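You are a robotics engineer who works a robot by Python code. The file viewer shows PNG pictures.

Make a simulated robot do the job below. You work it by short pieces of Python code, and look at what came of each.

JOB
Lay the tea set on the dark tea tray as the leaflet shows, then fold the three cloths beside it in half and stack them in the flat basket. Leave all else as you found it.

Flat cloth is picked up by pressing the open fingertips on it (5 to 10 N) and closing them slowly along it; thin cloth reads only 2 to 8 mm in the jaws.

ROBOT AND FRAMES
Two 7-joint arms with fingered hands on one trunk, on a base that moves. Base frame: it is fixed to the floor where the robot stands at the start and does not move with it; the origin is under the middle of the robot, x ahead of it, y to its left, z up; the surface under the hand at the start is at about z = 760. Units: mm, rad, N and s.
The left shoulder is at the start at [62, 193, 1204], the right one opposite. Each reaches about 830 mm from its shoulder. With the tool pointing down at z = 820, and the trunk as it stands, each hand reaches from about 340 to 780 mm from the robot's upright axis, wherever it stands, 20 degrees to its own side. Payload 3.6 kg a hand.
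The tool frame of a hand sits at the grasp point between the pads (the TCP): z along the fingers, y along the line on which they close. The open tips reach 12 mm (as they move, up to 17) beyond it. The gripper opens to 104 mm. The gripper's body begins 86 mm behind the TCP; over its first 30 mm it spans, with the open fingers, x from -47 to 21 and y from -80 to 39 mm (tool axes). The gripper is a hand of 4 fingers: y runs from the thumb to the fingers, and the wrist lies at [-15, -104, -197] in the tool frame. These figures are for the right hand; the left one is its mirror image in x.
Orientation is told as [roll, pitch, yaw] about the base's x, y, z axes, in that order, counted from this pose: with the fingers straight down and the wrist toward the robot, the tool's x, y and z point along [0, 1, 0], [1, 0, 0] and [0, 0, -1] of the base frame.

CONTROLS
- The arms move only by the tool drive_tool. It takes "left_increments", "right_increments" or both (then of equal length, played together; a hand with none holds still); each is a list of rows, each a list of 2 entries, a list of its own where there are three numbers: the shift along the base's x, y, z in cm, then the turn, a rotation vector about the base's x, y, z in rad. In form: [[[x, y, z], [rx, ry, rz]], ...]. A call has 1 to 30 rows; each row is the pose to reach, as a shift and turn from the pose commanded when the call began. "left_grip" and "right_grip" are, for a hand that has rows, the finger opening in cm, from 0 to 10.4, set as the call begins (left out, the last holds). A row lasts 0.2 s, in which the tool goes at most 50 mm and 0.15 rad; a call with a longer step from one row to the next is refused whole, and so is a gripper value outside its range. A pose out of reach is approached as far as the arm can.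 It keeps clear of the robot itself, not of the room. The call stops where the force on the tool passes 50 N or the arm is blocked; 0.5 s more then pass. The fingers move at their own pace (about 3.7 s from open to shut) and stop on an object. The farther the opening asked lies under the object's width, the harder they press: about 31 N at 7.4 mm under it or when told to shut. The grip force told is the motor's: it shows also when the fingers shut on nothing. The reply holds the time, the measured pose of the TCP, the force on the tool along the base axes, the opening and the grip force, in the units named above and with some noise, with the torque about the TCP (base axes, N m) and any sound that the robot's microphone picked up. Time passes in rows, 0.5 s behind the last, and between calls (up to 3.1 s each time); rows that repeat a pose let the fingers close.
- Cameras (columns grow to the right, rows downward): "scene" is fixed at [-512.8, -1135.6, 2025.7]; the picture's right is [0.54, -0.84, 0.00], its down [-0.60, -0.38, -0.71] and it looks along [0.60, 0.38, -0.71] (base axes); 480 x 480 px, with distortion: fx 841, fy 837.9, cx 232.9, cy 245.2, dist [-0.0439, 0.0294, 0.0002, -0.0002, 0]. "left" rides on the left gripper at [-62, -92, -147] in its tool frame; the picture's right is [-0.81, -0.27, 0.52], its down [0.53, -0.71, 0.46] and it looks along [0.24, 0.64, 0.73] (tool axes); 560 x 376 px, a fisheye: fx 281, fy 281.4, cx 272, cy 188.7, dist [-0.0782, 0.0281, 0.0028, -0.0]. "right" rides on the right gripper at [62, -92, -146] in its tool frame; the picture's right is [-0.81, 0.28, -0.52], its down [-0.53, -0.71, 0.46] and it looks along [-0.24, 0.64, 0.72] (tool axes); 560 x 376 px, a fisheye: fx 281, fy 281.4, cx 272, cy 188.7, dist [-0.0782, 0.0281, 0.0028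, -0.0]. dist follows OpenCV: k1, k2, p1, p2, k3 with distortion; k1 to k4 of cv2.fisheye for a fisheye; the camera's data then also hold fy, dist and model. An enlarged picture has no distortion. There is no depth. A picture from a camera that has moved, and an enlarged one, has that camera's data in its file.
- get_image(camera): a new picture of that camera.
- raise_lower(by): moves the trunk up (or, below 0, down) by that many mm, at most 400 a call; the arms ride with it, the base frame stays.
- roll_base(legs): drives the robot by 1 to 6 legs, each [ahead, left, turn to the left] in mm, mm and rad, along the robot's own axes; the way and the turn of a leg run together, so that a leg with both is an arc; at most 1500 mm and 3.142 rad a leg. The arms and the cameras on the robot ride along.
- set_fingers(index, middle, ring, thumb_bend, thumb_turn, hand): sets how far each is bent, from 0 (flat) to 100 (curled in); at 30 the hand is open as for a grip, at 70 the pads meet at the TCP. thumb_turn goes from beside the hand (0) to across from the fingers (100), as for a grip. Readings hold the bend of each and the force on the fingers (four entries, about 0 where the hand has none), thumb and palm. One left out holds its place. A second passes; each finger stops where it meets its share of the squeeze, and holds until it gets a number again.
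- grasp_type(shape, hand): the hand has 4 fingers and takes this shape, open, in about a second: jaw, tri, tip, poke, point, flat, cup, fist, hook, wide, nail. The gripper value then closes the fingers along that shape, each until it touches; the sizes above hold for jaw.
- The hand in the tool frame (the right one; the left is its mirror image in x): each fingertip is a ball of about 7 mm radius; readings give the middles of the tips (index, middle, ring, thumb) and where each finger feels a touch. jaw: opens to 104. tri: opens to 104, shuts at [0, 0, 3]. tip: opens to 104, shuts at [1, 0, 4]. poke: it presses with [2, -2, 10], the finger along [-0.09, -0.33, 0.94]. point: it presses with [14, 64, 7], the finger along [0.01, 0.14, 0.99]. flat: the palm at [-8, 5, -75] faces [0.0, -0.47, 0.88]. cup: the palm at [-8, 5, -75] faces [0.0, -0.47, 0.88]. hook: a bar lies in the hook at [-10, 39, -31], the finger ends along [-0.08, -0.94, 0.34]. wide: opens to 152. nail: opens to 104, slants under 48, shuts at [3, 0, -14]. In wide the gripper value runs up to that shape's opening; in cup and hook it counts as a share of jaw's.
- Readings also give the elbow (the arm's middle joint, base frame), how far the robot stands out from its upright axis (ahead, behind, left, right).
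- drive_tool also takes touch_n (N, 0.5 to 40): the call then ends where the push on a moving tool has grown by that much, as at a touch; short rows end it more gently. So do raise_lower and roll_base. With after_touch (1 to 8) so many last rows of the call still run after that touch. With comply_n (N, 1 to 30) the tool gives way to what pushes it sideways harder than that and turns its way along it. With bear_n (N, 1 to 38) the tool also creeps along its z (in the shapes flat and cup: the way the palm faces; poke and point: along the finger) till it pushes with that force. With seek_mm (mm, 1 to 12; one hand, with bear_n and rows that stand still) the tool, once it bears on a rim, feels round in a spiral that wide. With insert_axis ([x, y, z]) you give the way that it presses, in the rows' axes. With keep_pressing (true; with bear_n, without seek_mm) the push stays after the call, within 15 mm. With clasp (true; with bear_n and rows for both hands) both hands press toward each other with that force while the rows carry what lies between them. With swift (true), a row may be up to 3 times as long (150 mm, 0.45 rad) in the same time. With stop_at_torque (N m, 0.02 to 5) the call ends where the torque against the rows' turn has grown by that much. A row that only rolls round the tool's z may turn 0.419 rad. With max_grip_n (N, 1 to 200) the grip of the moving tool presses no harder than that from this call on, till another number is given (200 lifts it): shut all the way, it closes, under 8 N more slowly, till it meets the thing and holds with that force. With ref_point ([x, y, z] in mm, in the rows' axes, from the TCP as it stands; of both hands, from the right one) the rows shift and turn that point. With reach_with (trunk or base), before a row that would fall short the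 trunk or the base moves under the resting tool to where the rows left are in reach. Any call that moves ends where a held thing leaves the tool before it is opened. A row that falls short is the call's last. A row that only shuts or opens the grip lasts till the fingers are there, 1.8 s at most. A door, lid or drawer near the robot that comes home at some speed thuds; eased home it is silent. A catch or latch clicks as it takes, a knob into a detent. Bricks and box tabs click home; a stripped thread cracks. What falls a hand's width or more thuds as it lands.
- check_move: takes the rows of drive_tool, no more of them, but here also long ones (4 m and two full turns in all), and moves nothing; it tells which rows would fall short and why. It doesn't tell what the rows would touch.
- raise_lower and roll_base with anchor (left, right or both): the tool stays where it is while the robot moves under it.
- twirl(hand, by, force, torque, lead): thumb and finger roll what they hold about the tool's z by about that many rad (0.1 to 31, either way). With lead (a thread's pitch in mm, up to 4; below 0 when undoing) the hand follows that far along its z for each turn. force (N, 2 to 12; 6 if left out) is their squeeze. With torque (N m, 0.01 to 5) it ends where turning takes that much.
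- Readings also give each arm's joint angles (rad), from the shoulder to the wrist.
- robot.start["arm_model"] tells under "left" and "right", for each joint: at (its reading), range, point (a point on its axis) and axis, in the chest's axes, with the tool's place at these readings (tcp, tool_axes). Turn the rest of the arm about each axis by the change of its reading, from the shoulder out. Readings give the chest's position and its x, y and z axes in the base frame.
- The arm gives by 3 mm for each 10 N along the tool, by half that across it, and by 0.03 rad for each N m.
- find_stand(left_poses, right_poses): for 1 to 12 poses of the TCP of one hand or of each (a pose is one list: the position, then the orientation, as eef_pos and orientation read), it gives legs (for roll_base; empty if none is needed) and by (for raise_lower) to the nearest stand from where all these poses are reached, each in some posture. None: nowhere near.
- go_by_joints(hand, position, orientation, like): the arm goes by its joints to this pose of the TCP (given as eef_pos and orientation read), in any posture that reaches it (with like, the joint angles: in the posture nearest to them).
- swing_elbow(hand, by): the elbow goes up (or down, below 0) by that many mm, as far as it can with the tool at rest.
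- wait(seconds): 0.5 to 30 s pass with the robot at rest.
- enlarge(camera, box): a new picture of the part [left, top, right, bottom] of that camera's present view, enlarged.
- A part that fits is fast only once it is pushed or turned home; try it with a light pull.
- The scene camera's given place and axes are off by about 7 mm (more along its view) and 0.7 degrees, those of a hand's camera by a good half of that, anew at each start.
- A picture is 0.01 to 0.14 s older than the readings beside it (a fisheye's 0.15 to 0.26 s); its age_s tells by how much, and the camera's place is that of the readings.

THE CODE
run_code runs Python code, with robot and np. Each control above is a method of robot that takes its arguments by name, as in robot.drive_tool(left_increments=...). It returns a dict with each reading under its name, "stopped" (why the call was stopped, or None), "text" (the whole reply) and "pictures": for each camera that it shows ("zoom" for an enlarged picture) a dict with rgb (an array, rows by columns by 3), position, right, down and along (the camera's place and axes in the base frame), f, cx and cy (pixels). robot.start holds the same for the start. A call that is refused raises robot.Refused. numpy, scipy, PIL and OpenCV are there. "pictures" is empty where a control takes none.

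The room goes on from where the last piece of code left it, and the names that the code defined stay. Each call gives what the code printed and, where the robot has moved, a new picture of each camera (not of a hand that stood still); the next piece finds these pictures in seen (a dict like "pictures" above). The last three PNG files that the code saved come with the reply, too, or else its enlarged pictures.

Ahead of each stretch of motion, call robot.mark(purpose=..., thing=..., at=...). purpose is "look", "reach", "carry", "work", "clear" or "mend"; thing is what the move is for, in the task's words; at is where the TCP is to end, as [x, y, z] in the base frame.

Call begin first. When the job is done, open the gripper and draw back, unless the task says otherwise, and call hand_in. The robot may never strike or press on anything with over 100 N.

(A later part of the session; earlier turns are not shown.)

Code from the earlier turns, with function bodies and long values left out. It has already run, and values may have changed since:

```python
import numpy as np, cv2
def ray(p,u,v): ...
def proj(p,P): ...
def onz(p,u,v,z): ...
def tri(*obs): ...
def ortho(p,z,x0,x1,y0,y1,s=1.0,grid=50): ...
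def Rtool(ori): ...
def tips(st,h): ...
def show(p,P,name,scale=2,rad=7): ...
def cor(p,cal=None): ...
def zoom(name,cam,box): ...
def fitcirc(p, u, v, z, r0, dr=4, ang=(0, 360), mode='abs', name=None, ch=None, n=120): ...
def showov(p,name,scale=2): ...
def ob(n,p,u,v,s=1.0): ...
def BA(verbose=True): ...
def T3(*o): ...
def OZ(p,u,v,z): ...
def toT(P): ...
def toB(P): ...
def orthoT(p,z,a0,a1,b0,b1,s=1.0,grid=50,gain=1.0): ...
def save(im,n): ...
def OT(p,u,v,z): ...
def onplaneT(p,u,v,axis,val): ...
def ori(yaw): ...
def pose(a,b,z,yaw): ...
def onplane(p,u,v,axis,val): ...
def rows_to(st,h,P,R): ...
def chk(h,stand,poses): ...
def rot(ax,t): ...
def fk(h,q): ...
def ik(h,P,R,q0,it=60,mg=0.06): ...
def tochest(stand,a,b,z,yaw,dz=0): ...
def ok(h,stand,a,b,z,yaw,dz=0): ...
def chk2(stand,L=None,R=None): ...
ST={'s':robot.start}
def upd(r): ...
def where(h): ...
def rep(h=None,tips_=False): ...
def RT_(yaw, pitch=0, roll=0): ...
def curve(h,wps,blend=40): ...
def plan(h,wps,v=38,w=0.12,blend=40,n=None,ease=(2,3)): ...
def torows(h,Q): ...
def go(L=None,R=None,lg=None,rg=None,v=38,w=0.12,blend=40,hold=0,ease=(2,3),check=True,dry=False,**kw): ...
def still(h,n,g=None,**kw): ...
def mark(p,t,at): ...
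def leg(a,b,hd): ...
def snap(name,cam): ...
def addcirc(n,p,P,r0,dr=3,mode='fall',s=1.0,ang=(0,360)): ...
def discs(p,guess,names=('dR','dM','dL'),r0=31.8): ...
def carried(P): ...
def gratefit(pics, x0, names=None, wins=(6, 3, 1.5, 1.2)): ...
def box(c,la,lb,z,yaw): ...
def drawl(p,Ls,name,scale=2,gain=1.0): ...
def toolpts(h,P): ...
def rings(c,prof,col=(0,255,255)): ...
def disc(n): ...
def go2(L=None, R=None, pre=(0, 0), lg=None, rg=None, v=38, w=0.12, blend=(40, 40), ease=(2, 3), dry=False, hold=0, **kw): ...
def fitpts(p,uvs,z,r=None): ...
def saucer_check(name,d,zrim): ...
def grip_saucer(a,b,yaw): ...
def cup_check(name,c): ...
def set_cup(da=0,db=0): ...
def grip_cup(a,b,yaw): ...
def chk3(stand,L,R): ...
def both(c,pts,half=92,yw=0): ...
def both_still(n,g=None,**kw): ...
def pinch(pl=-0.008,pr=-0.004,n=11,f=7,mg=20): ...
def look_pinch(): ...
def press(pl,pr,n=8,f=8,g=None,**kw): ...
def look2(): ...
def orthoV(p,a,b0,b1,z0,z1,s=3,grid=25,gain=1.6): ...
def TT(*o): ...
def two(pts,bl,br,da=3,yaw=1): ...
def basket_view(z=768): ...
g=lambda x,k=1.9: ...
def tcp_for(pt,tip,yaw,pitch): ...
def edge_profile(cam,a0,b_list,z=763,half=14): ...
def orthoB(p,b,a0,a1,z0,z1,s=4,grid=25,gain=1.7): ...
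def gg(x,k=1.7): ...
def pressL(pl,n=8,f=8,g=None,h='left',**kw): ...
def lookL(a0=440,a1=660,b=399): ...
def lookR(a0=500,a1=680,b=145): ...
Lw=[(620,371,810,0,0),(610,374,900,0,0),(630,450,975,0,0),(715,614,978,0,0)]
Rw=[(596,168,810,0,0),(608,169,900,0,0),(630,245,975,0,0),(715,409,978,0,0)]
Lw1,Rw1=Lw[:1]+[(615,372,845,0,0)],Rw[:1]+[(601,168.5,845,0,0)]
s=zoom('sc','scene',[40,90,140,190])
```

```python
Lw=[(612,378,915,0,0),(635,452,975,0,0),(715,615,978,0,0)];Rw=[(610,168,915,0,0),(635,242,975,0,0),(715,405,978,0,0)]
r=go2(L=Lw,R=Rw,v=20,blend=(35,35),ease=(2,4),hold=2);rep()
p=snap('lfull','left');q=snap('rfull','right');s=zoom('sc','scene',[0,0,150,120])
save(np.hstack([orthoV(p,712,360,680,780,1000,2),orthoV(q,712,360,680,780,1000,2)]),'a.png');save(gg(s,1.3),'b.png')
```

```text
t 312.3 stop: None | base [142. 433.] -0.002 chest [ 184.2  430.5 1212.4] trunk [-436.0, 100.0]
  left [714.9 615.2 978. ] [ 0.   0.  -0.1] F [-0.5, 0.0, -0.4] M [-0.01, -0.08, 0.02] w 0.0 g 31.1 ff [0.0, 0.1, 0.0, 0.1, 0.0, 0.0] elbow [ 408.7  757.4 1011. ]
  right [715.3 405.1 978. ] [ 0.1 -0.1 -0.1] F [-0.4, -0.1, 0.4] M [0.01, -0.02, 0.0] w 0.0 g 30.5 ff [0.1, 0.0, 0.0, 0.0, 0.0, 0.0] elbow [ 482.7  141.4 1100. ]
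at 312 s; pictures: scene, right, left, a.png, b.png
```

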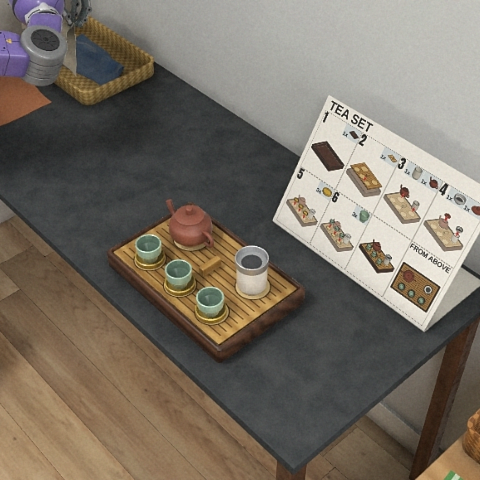

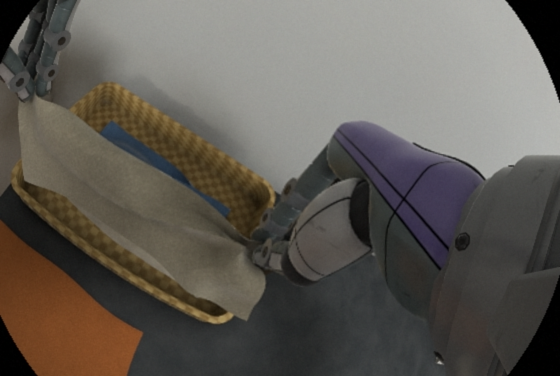

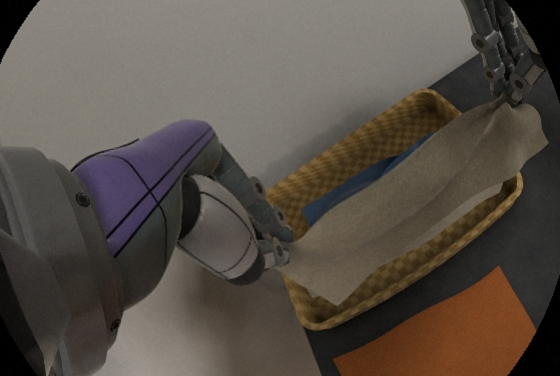

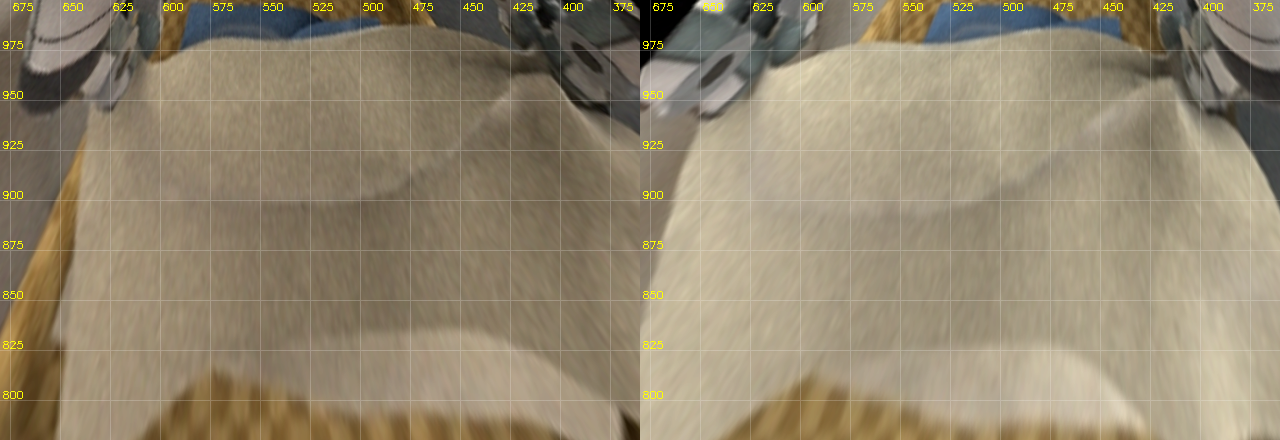

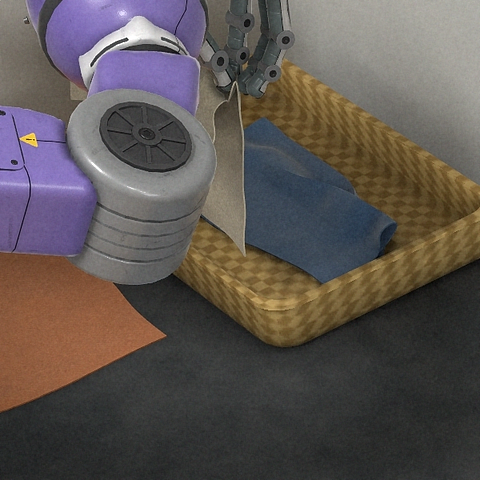

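```python
print('NL',TT((p,337,306),(q,24,179)))
print('NR',TT((p,548,143),(q,246,321)))
print('FR',TT((p,501,192),(s,244,257)))
for z in (830,840): print('FL',z,OT(p,312,296,z))
b=zoom('t2','right',[0,90,200,290]);c=zoom('t3','left',[420,90,560,250]);d=zoom('t4','left',[260,200,400,340]);e=zoom('t5','right',[140,210,280,350])
save(np.vstack([np.hstack([gg(b,1.9),gg(c,2.2)]),np.hstack([gg(d,2.2),gg(e,1.9)])]),'a.png')
```

```text
NL (array([678.1, 618.9, 878.9]), [0.1, 0.1])
NR (array([669.7, 384.2, 936.6]), [0.3, 0.3])
FR (array([694.6, 398.7, 826.7]), [0.0, 0.0])
FL 830 [714.5 654.8 830. ]
FL 840 [711.3 651.5 840. ]
at 312 s; pictures: a.png
```

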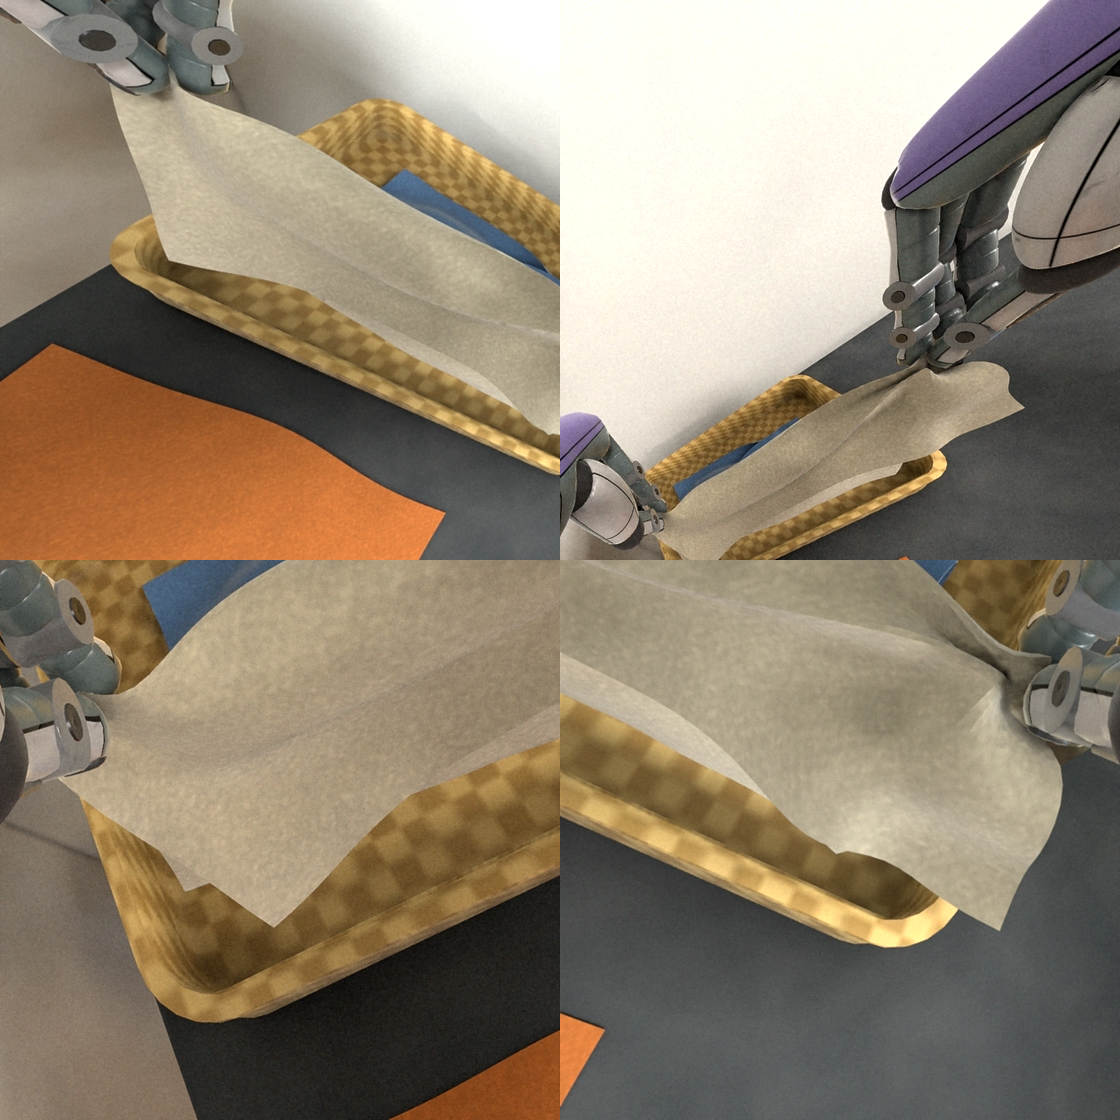

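```python
mark('work','cream cloth',(767,512,868))
Lw=[(733,617,925,1,0),(764,617,882,1,0),(763,617,869,1,0)];Rw=[(744,406,925,1,0),(773,406,882,1,0),(768,406,869,1,0)]
r=go2(L=Lw,R=Rw,v=12,blend=([15,6],[15,6]),ease=(2,3),hold=1);rep()
def lookB(z=768):
    p=snap('lfull','left');q=snap('rfull','right');s=zoom('sc','scene',[20,10,150,115])
    save(np.hstack([orthoT(p,z,660,900,350,690,2,25,2.),orthoT(q,z,660,900,350,690,2,25,1.7)]),'a.png');save(gg(cv2.resize(s['rgb'],None,fx=1.6,fy=1.6,interpolation=cv2.INTER_CUBIC) if 0 else s,1.4),'b.png');return p,q,s
p,q,s=lookB()
```

```text
t 315.5 stop: None | base [142. 433.] -0.002 chest [ 184.1  430.5 1212.7] trunk [-436.0, 100.0]
  left [763.6 616.6 869.1] [-0.1  0.2  1. ] F [-0.4, 0.1, -0.5] M [-0.03, -0.08, 0.01] w 0.0 g 31.2 ff [0.0, 0.1, 0.0, 0.0, 0.1, 0.1] elbow [400.6 734.4 990. ]
  right [768.  406.1 868.9] [0. 0. 1.] F [-0.3, 0.1, 0.2] M [-0.02, -0.02, -0.01] w 0.0 g 30.7 ff [0.0, 0.0, 0.0, 0.0, 0.0, 0.0] elbow [ 474.9  169.3 1063.9]
at 316 s; pictures: scene, right, left, a.png, b.png
```

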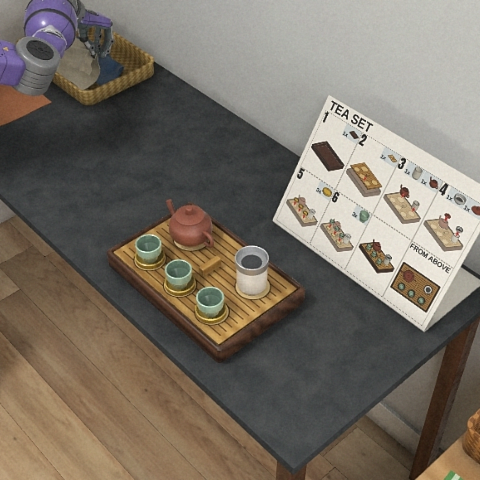

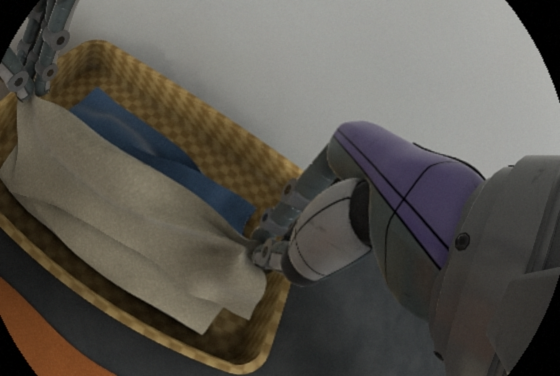

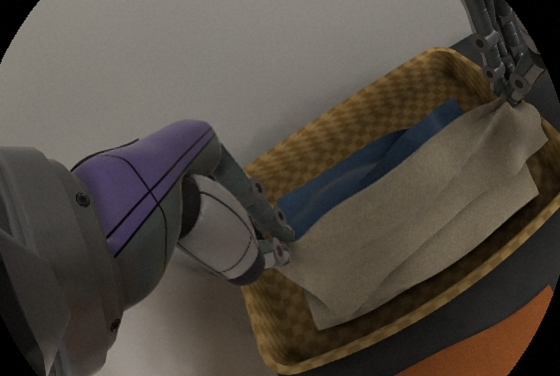

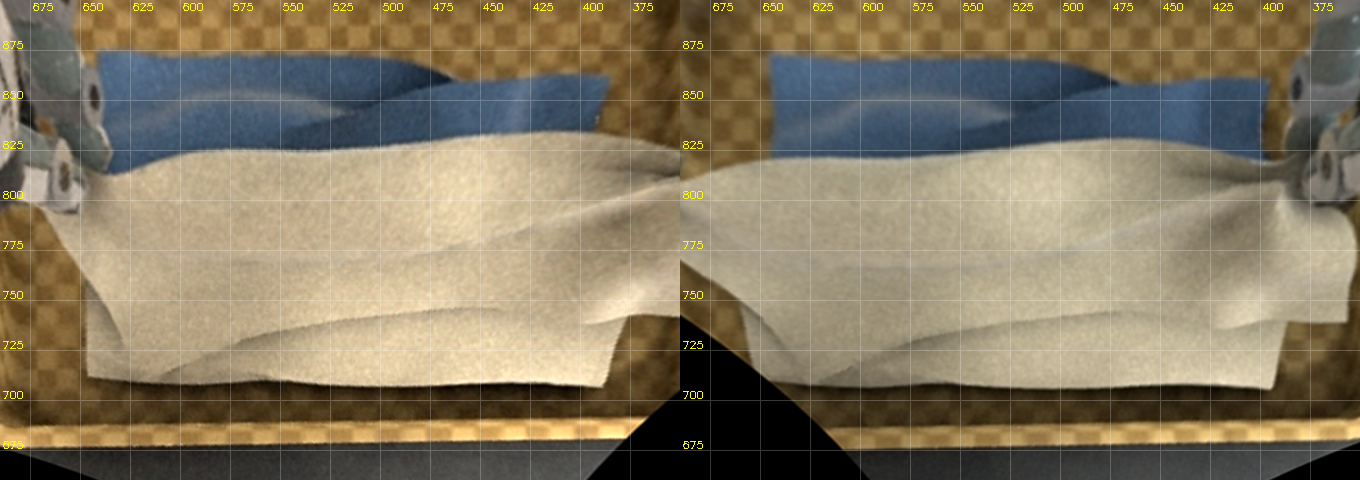

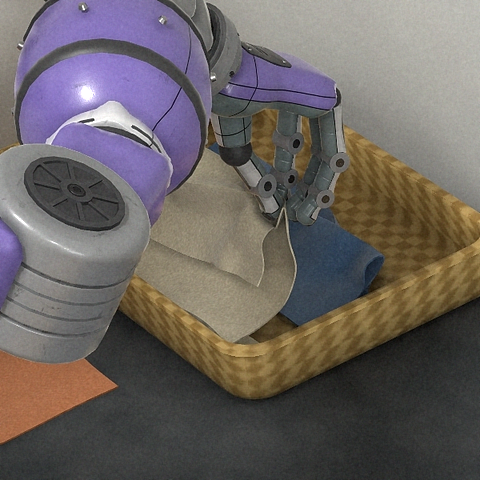

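```python
Lw=[(803,617,880,1,0),(783,617,871,1,0)];Rw=[(812,406,880,1,0),(788,406,869,1,0)]
r=go2(L=Lw,R=Rw,v=10,blend=(3,3),ease=(2,2),hold=1);rep()
p,q,s=lookB()
```

```text
t 318.2 stop: None | base [142. 433.] -0.002 chest [ 184.   430.6 1213.2] trunk [-436.0, 100.0]
  left [782.7 617.5 871.1] [ 0.  -0.4  1. ] F [-0.4, -0.1, 0.0] M [0.01, -0.05, 0.02] w 0.0 g 31.5 ff [0.0, 0.0, 0.0, 0.1, 0.1, 0.1] elbow [ 413.4  729.7 1000. ]
  right [787.7 406.3 869.6] [0. 0. 1.] F [0.0, 0.1, 0.1] M [-0.01, 0.0, -0.01] w 0.0 g 31.2 ff [0.0, 0.1, 0.0, 0.0, 0.0, 0.0] elbow [ 481.8  181.7 1073. ]
at 318 s; pictures: scene, right, left, a.png, b.png
```

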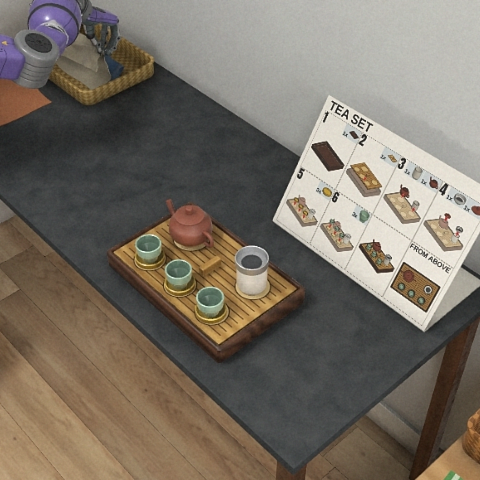

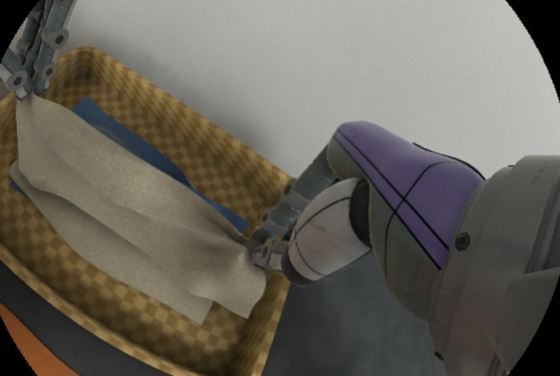

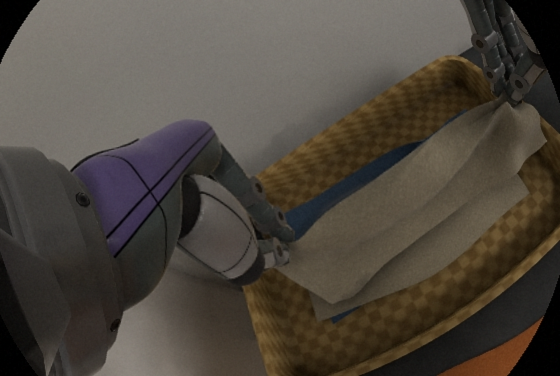

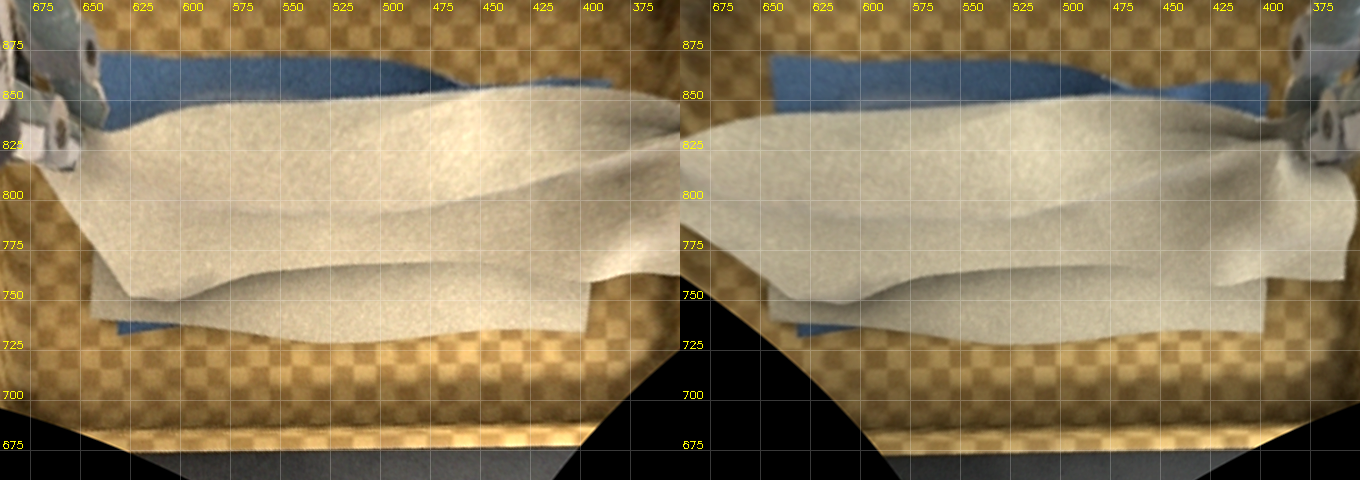

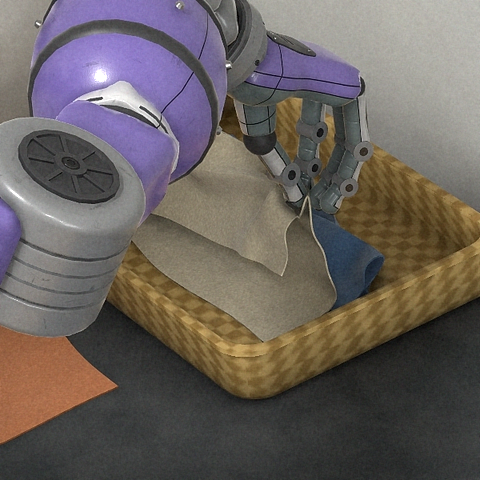

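```python
mark('work','cream cloth',(826,512,802))
Lw=[(783,617,852,1,0),(833,617,802,1,0)];Rw=[(783,406,846,1,0),(818,406,802,1,0)]
r=go2(L=Lw,R=Rw,v=10,blend=(12,12),ease=(2,3),hold=1);rep()
p,q,s=lookB(774)
```

```text
t 320.9 stop: None | base [142. 433.] -0.002 chest [ 183.9  430.4 1213.2] trunk [-436.0, 100.0]
  left [832.6 616.4 801.9] [0.3 0.  1. ] F [-0.6, -0.3, 0.0] M [0.04, -0.07, 0.04] w 0.0 g 30.3 ff [0.0, 0.1, 0.0, 0.0, 0.0, 0.0] elbow [ 444.8  684.5 1017. ]
  right [817.7 405.5 802. ] [0. 0. 1.] F [-0.2, 0.7, 0.5] M [-0.09, -0.01, -0.05] w 0.0 g 31.4 ff [0.0, 0.0, 0.0, 0.0, 0.1, 0.0] elbow [ 479.9  228.9 1058. ]
at 321 s; pictures: scene, right, left, a.png, b.png
```

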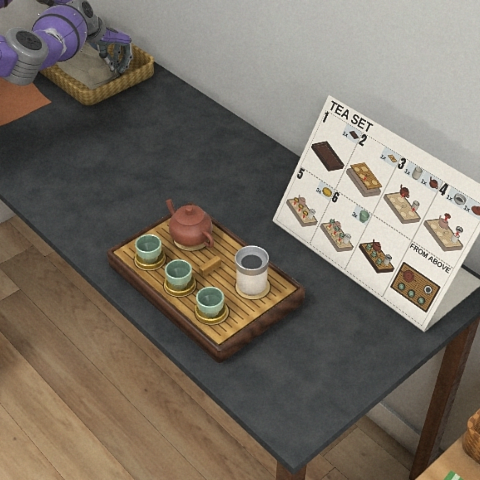

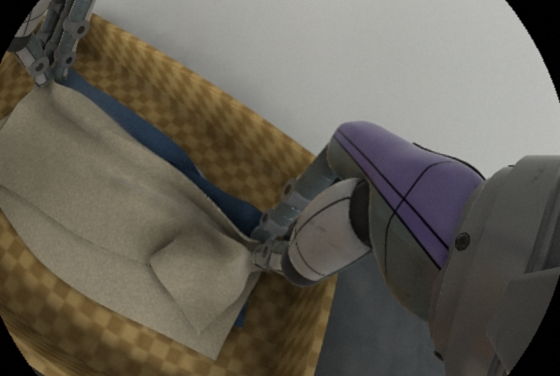

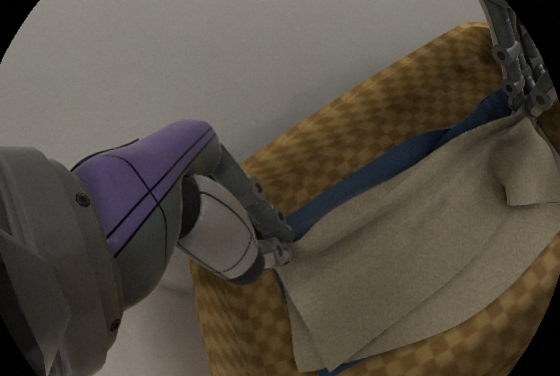

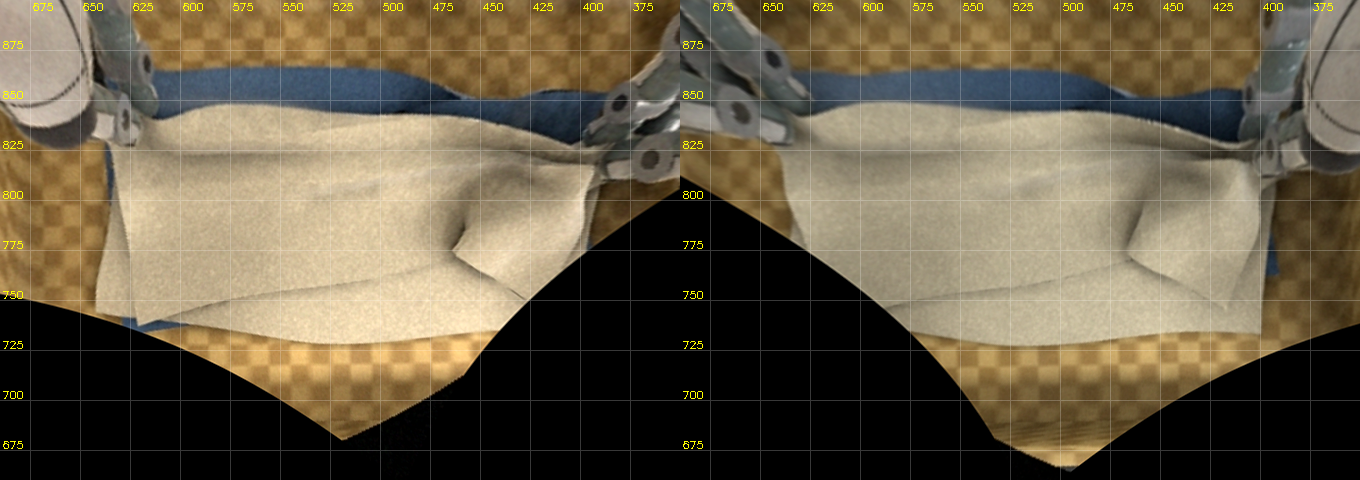

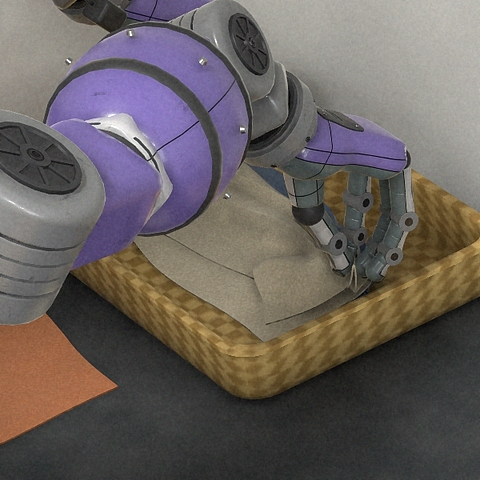

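```python
e=zoom('t5','right',[120,190,300,370]);c=zoom('t3','left',[440,90,560,250]);s=zoom('sc','scene',[75,60,130,115])
save(np.hstack([gg(e,1.9),gg(c,2.3)]),'a.png');save(gg(s,1.6),'b.png')
print('pleat tip',TT((p,508,205),(q,150,262)))
```

```text
pleat tip (array([772.5, 465.1, 776.1]), [0.8, 0.8])
at 321 s; pictures: a.png, b.png
```

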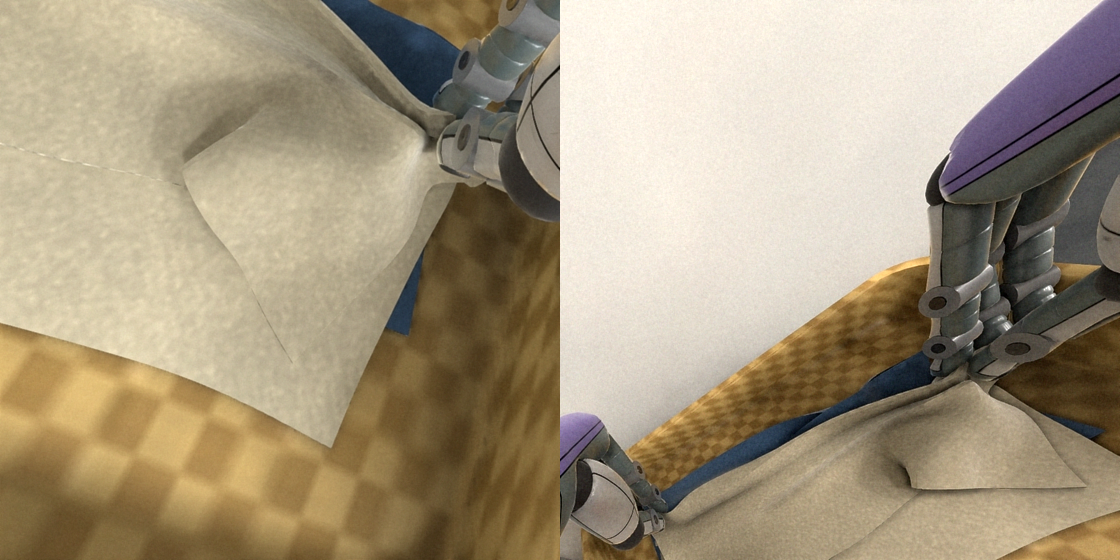

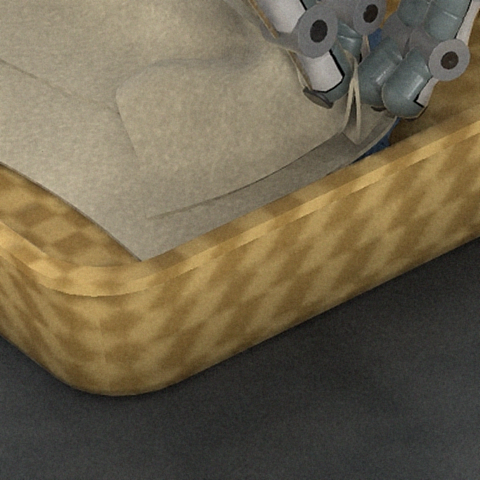

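```python
mark('clear','cream cloth',(800,515,850))
r=go2(L=[(832,617,830,1,0),(790,625,865,1,0)],R=[(817,406,828,1,0),(808,418,838,1,-3)],pre=(3,3),lg=45,rg=45,v=12,blend=(15,8),hold=1);rep()
p,q,s=lookB(774)
```

```text
t 324.5 stop: None | base [142. 433.] -0.002 chest [ 183.7  430.6 1213.8] trunk [-436.0, 100.0]
  left [790.3 625.6 865.2] [-0.1  0.3  1. ] F [-0.1, 0.1, 0.4] M [0.01, 0.0, 0.0] w 45.2 g 0.1 ff [0.1, 0.0, 0.1, 0.0, 0.0, 0.0] elbow [ 417.6  725.7 1003. ]
  right [808.2 418.2 838. ] [ 0.  -2.8  1. ] F [-0.4, -0.3, 0.4] M [0.04, -0.02, 0.01] w 45.2 g 0.0 ff [0.0, 0.0, 0.1, 0.0, 0.0, 0.0] elbow [ 481.2  209.5 1064. ]
at 325 s; pictures: scene, right, left, a.png, b.png
```

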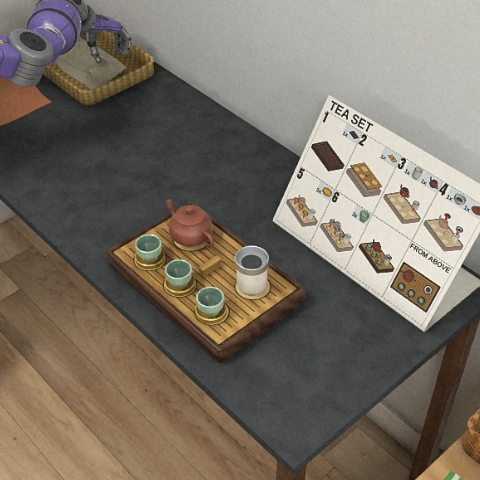

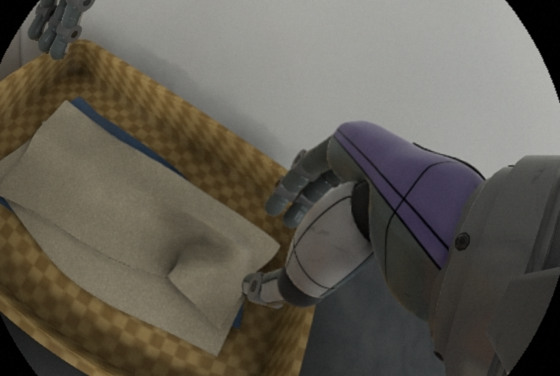

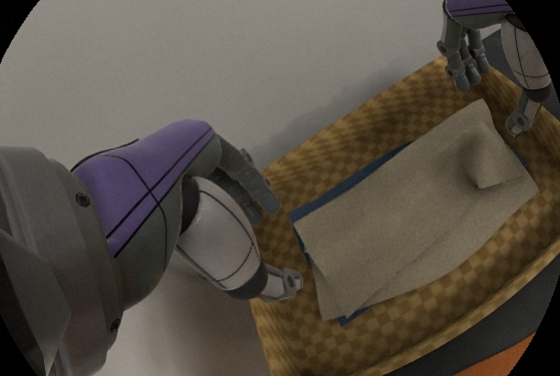

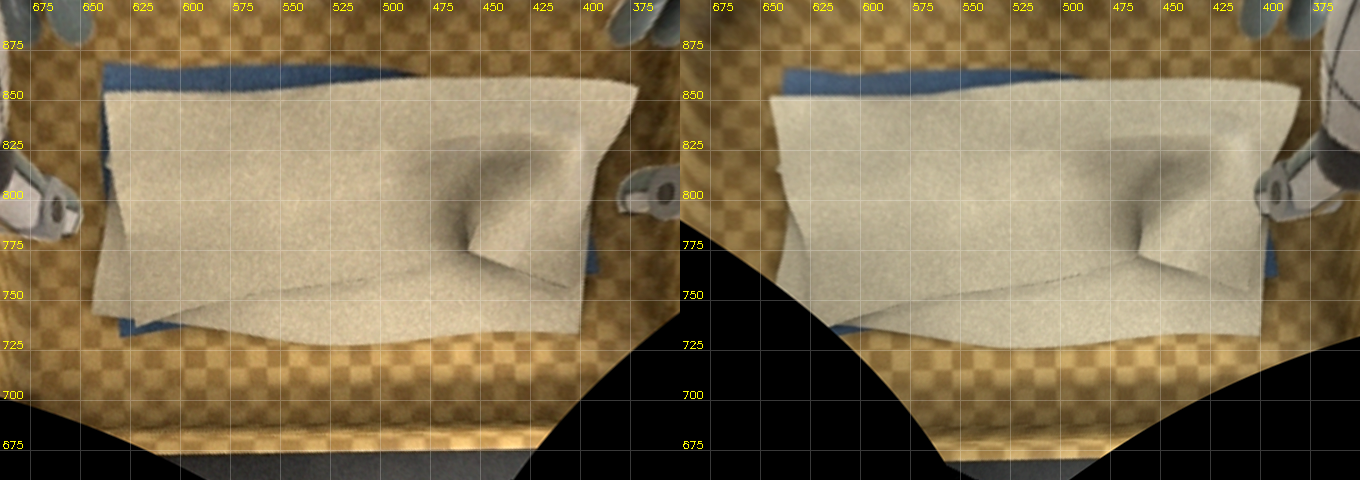

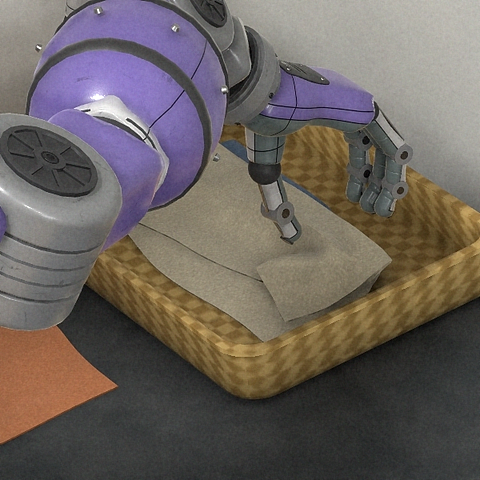

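```python
print('pleat top',TT((p,479,189),(q,169,277)))
tip=np.array(ST['s']['right_fingertips'][3]) if 'right_fingertips' in ST['s'] else None
print([k for k in ST['s'].keys() if k.startswith('right')]);print(tip)
e=zoom('t5','right',[130,200,300,370]);c=zoom('t3','left',[430,90,560,220])
save(np.hstack([gg(e,1.9),gg(c,2.3)]),'a.png')
```

```text
pleat top (array([771.5, 460.1, 781.5]), [0.7, 0.7])
['right_eef_pos', 'right_orientation', 'right_wrist_force', 'right_torque', 'right_gripper_width', 'right_gripper_force', 'right_shape', 'right_bend', 'right_finger forces', 'right_fingertips', 'right_joint angles', 'right_elbow', 'right_mean force', "right joints allow a turn about the tool's z of", 'right_touch']
[  0.7 -30.8   2.9]
at 325 s; pictures: a.png
```

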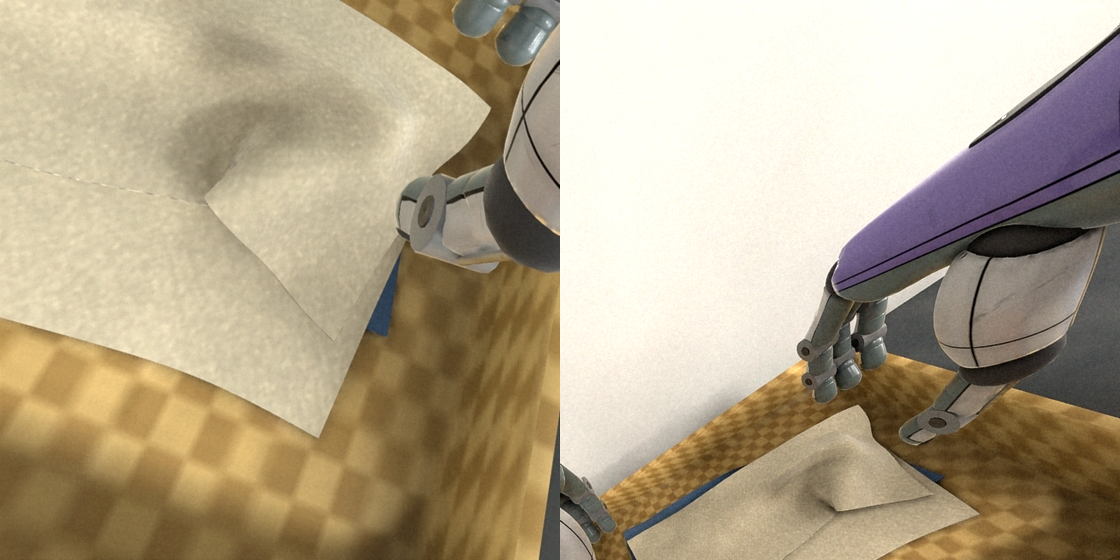

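```python
tip=(0.5,-43,3)
A=tcp_for((794,447,800),tip,1,-20);B=tcp_for((794,447,775),tip,1,-20);print(A,B)
mark('work','cream cloth',tuple(B))
r=go(R=[(*A,1,-20)],rg=70,v=14,w=0.1);rep('right',True)
r=go(R=[(*B,1,-20)],v=4,ease=(1,1),touch_n=1.8);rep('right')
p,q,s=lookB(774)
```

```text
[833.4 447.2 817.5] [833.4 447.2 792.5]
t 326.0 stop: None | base [142. 433.] -0.002 chest [ 183.8  430.5 1213.8] trunk [-436.0, 100.0]
  right [833.7 447.1 817. ] [  0.1 -20.1   0.9] F [-0.5, -0.1, 0.6] M [0.01, 0.0, 0.02] w 69.3 g 0.0 ff [0.0, 0.0, 0.1, 0.1, 0.0, 0.0] elbow [ 465.9  234.3 1035. ]
   tips [[6.3, 42.1, 3.1], [-11.3, 41.6, 3.8], [-27.2, 42.5, -0.3], [0.1, -42.6, 3.0]] q [1.405, 0.106, -1.306, 0.979, 0.009, -0.86, 1.297]
t 328.1 stop: stopped in row 7 (right hand): the force on the tool changed by as much as was asked; the commanded pose now lies on the row's line, as far along as the tool got | base [142. 433.] -0.002 chest [ 183.6  430.4 1213.8] trunk [-436.0, 100.0]
  right [833.3 447.8 796.7] [  0.1 -20.    1. ] F [-0.8, 0.0, 1.5] M [0.0, 0.04, 0.01] w 69.3 g 0.1 ff [0.0, 0.0, 0.0, 0.0, 0.1, 0.0] elbow [ 461.9  244.6 1029. ]
at 328 s; pictures: scene, right, a.png, b.png
```

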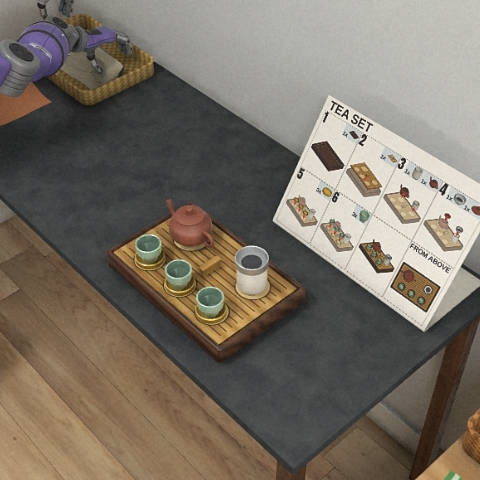

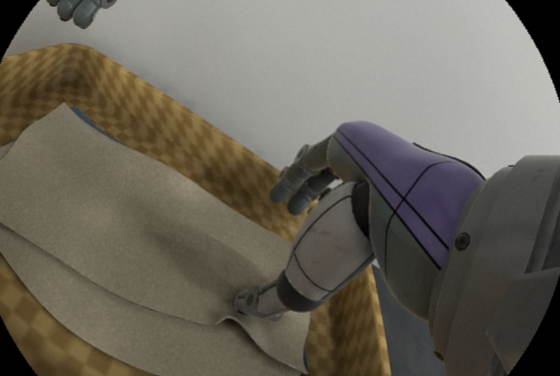

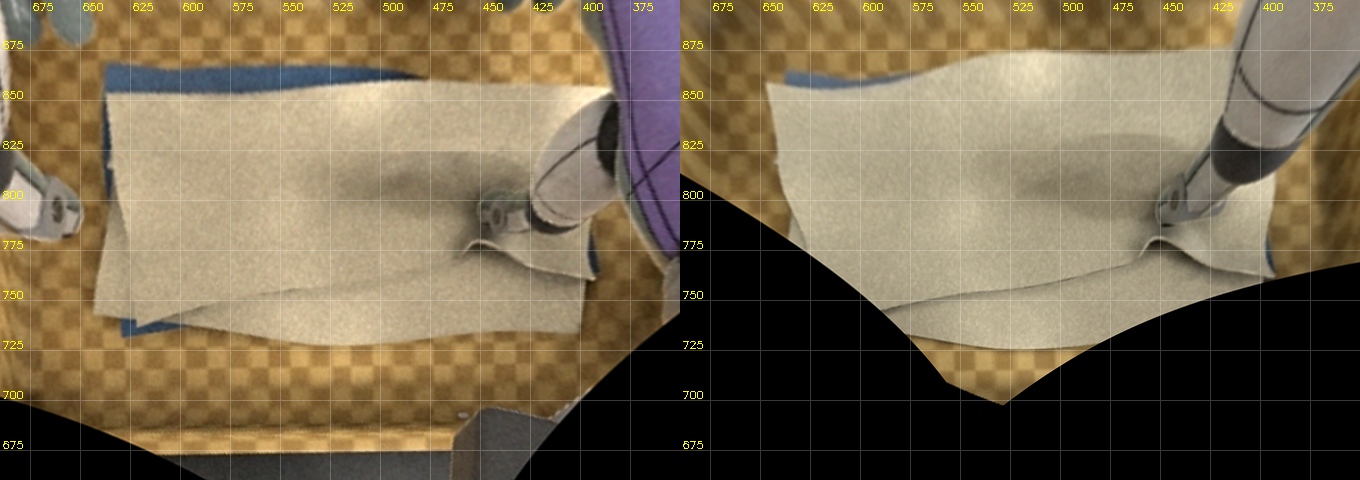

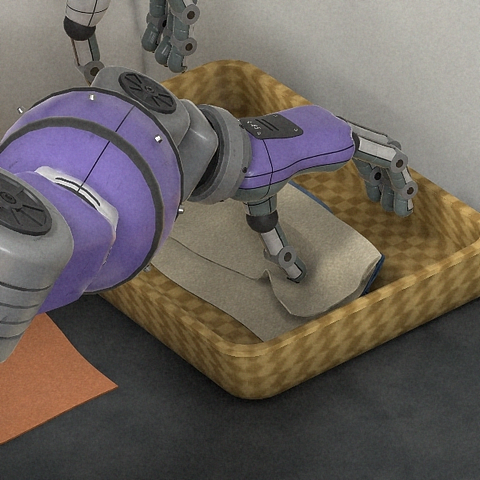

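```python
r=go(R=[(806,449,796.7,1,-20)],v=6,ease=(1,2),hold=1);rep('right')
p,q,s=lookB(774)
```

```text
t 329.9 stop: None | base [142. 433.] -0.002 chest [ 183.8  430.5 1213.8] trunk [-436.0, 100.0]
  right [805.7 448.7 796.7] [ -0.1 -19.9   1.3] F [0.0, 0.4, 1.2] M [-0.02, 0.01, -0.04] w 69.9 g 0.0 ff [0.0, 0.1, 0.1, 0.0, 0.0, 0.0] elbow [ 451.7  222.  1016. ]
at 330 s; pictures: scene, right, a.png, b.png
```

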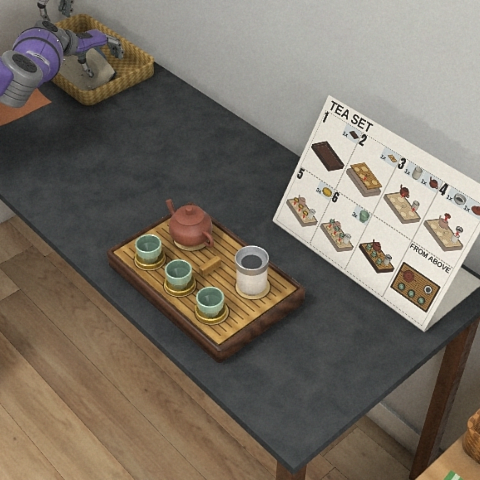

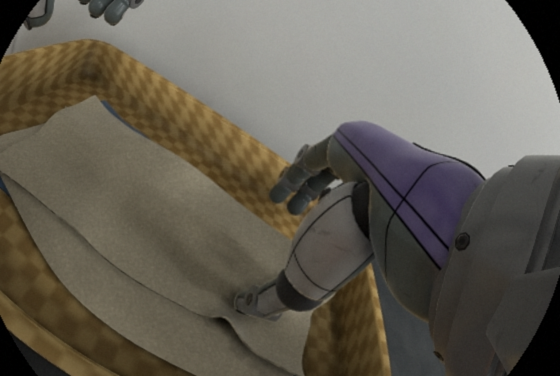

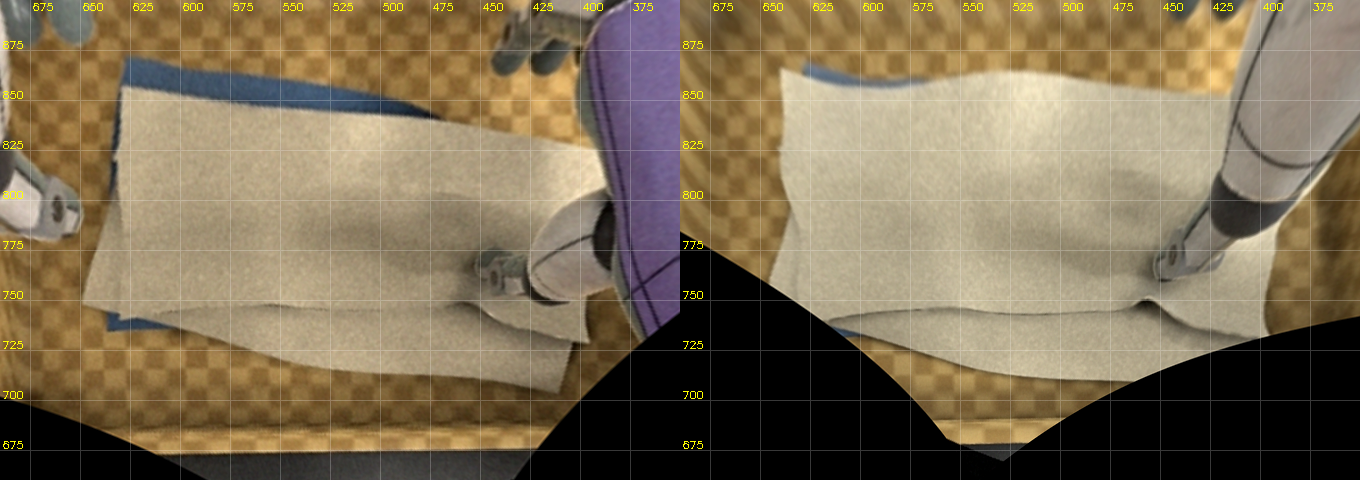

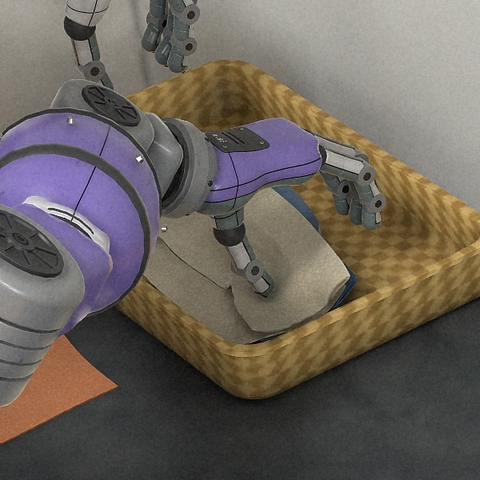

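```python
mark('mend','cream cloth',(826,448,797))
r=go(R=[(826,448,796.7,1,-20)],v=6,ease=(1,2))
mark('reach','orange cloth',(640,560,870))
r=go2(R=[(822,448,835,1,-16),(760,448,880,0,-6),(640,446,870,0,-1)],L=[(750,635,885,0,0),(640,660,870,0,-1)],v=26,blend=(30,30),lg=80,rg=80,ease=(2,2));rep()
p=snap('lfull','left');q=snap('rfull','right');s=snap('sfull','scene')
save(np.hstack([orthoT(p,763,360,700,400,720,2,25,1.6),orthoT(q,763,360,700,400,720,2,25,1.4)]),'a.png')
save(np.hstack([orthoT(p,774,660,900,350,690,2,25,2.),orthoT(q,774,660,900,350,690,2,25,1.7)]),'b.png')
print(robot.start['arm_model']['left'])
```

```text
t 333.9 stop: None | base [142. 433.] -0.002 chest [ 183.8  430.5 1214. ] trunk [-436.0, 100.0]
  left [639.8 659.6 870.1] [ 0.  -0.8  0.2] F [-0.1, -0.2, -0.2] M [0.03, -0.04, 0.02] w 80.0 g 0.0 ff [0.0, 0.0, 0.0, 0.0, 0.0, 0.1] elbow [294.6 808.4 971. ]
  right [640.6 445.9 869.6] [ 0.  -1.4 -0.1] F [-0.1, 0.2, 0.4] M [-0.03, 0.01, -0.03] w 80.3 g 0.1 ff [0.1, 0.0, 0.0, 0.1, 0.1, 0.0] elbow [ 443.7  158.4 1021. ]
{'at': [1.17077, 0.04032, -0.96552, 1.76976, 0.09879, -1.78512, 0.98367], 'range': [[-1.15192, 2.96706], [-0.40143, 2.56563], [-2.56563, 2.56563], [0.03491, 2.51327], [-2.86234, 2.86234], [-2.00713, 2.00713], [-3.00197, 3.00197]], 'point': [[20.0, 124.6, 0.0], [20.0, 192.6, 0.0], [106.1, 196.4, -36.4], [314.5, 181.2, -106.5], [348.3, 102.7, -61.4], [361.1, -56.6, 51.8], [409.6, -56.7, 26.0]], 'axis': [[0.0, -1.0, 0.0], [0.3894, 0.0, 0.9211], [-0.9203, -0.0404, 0.3891], [-0.299, -0.5686, -0.7664], [-0.0653, 0.8134, -0.578], [-0.3915, -0.5537, -0.735], [-0.883, 0.0012, 0.4694]], 'slides': [False, False, False, False, False, False, False], 'tcp': [539.1, -71.8, -82.8], 'tool_axes': [[0.0012, 1.0, -0.0002], [0.9063, -0.001, 0.4226], [0.4226, -0.0007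, -0.9063]]}
at 334 s; pictures: scene, right, left, a.png, b.png
```

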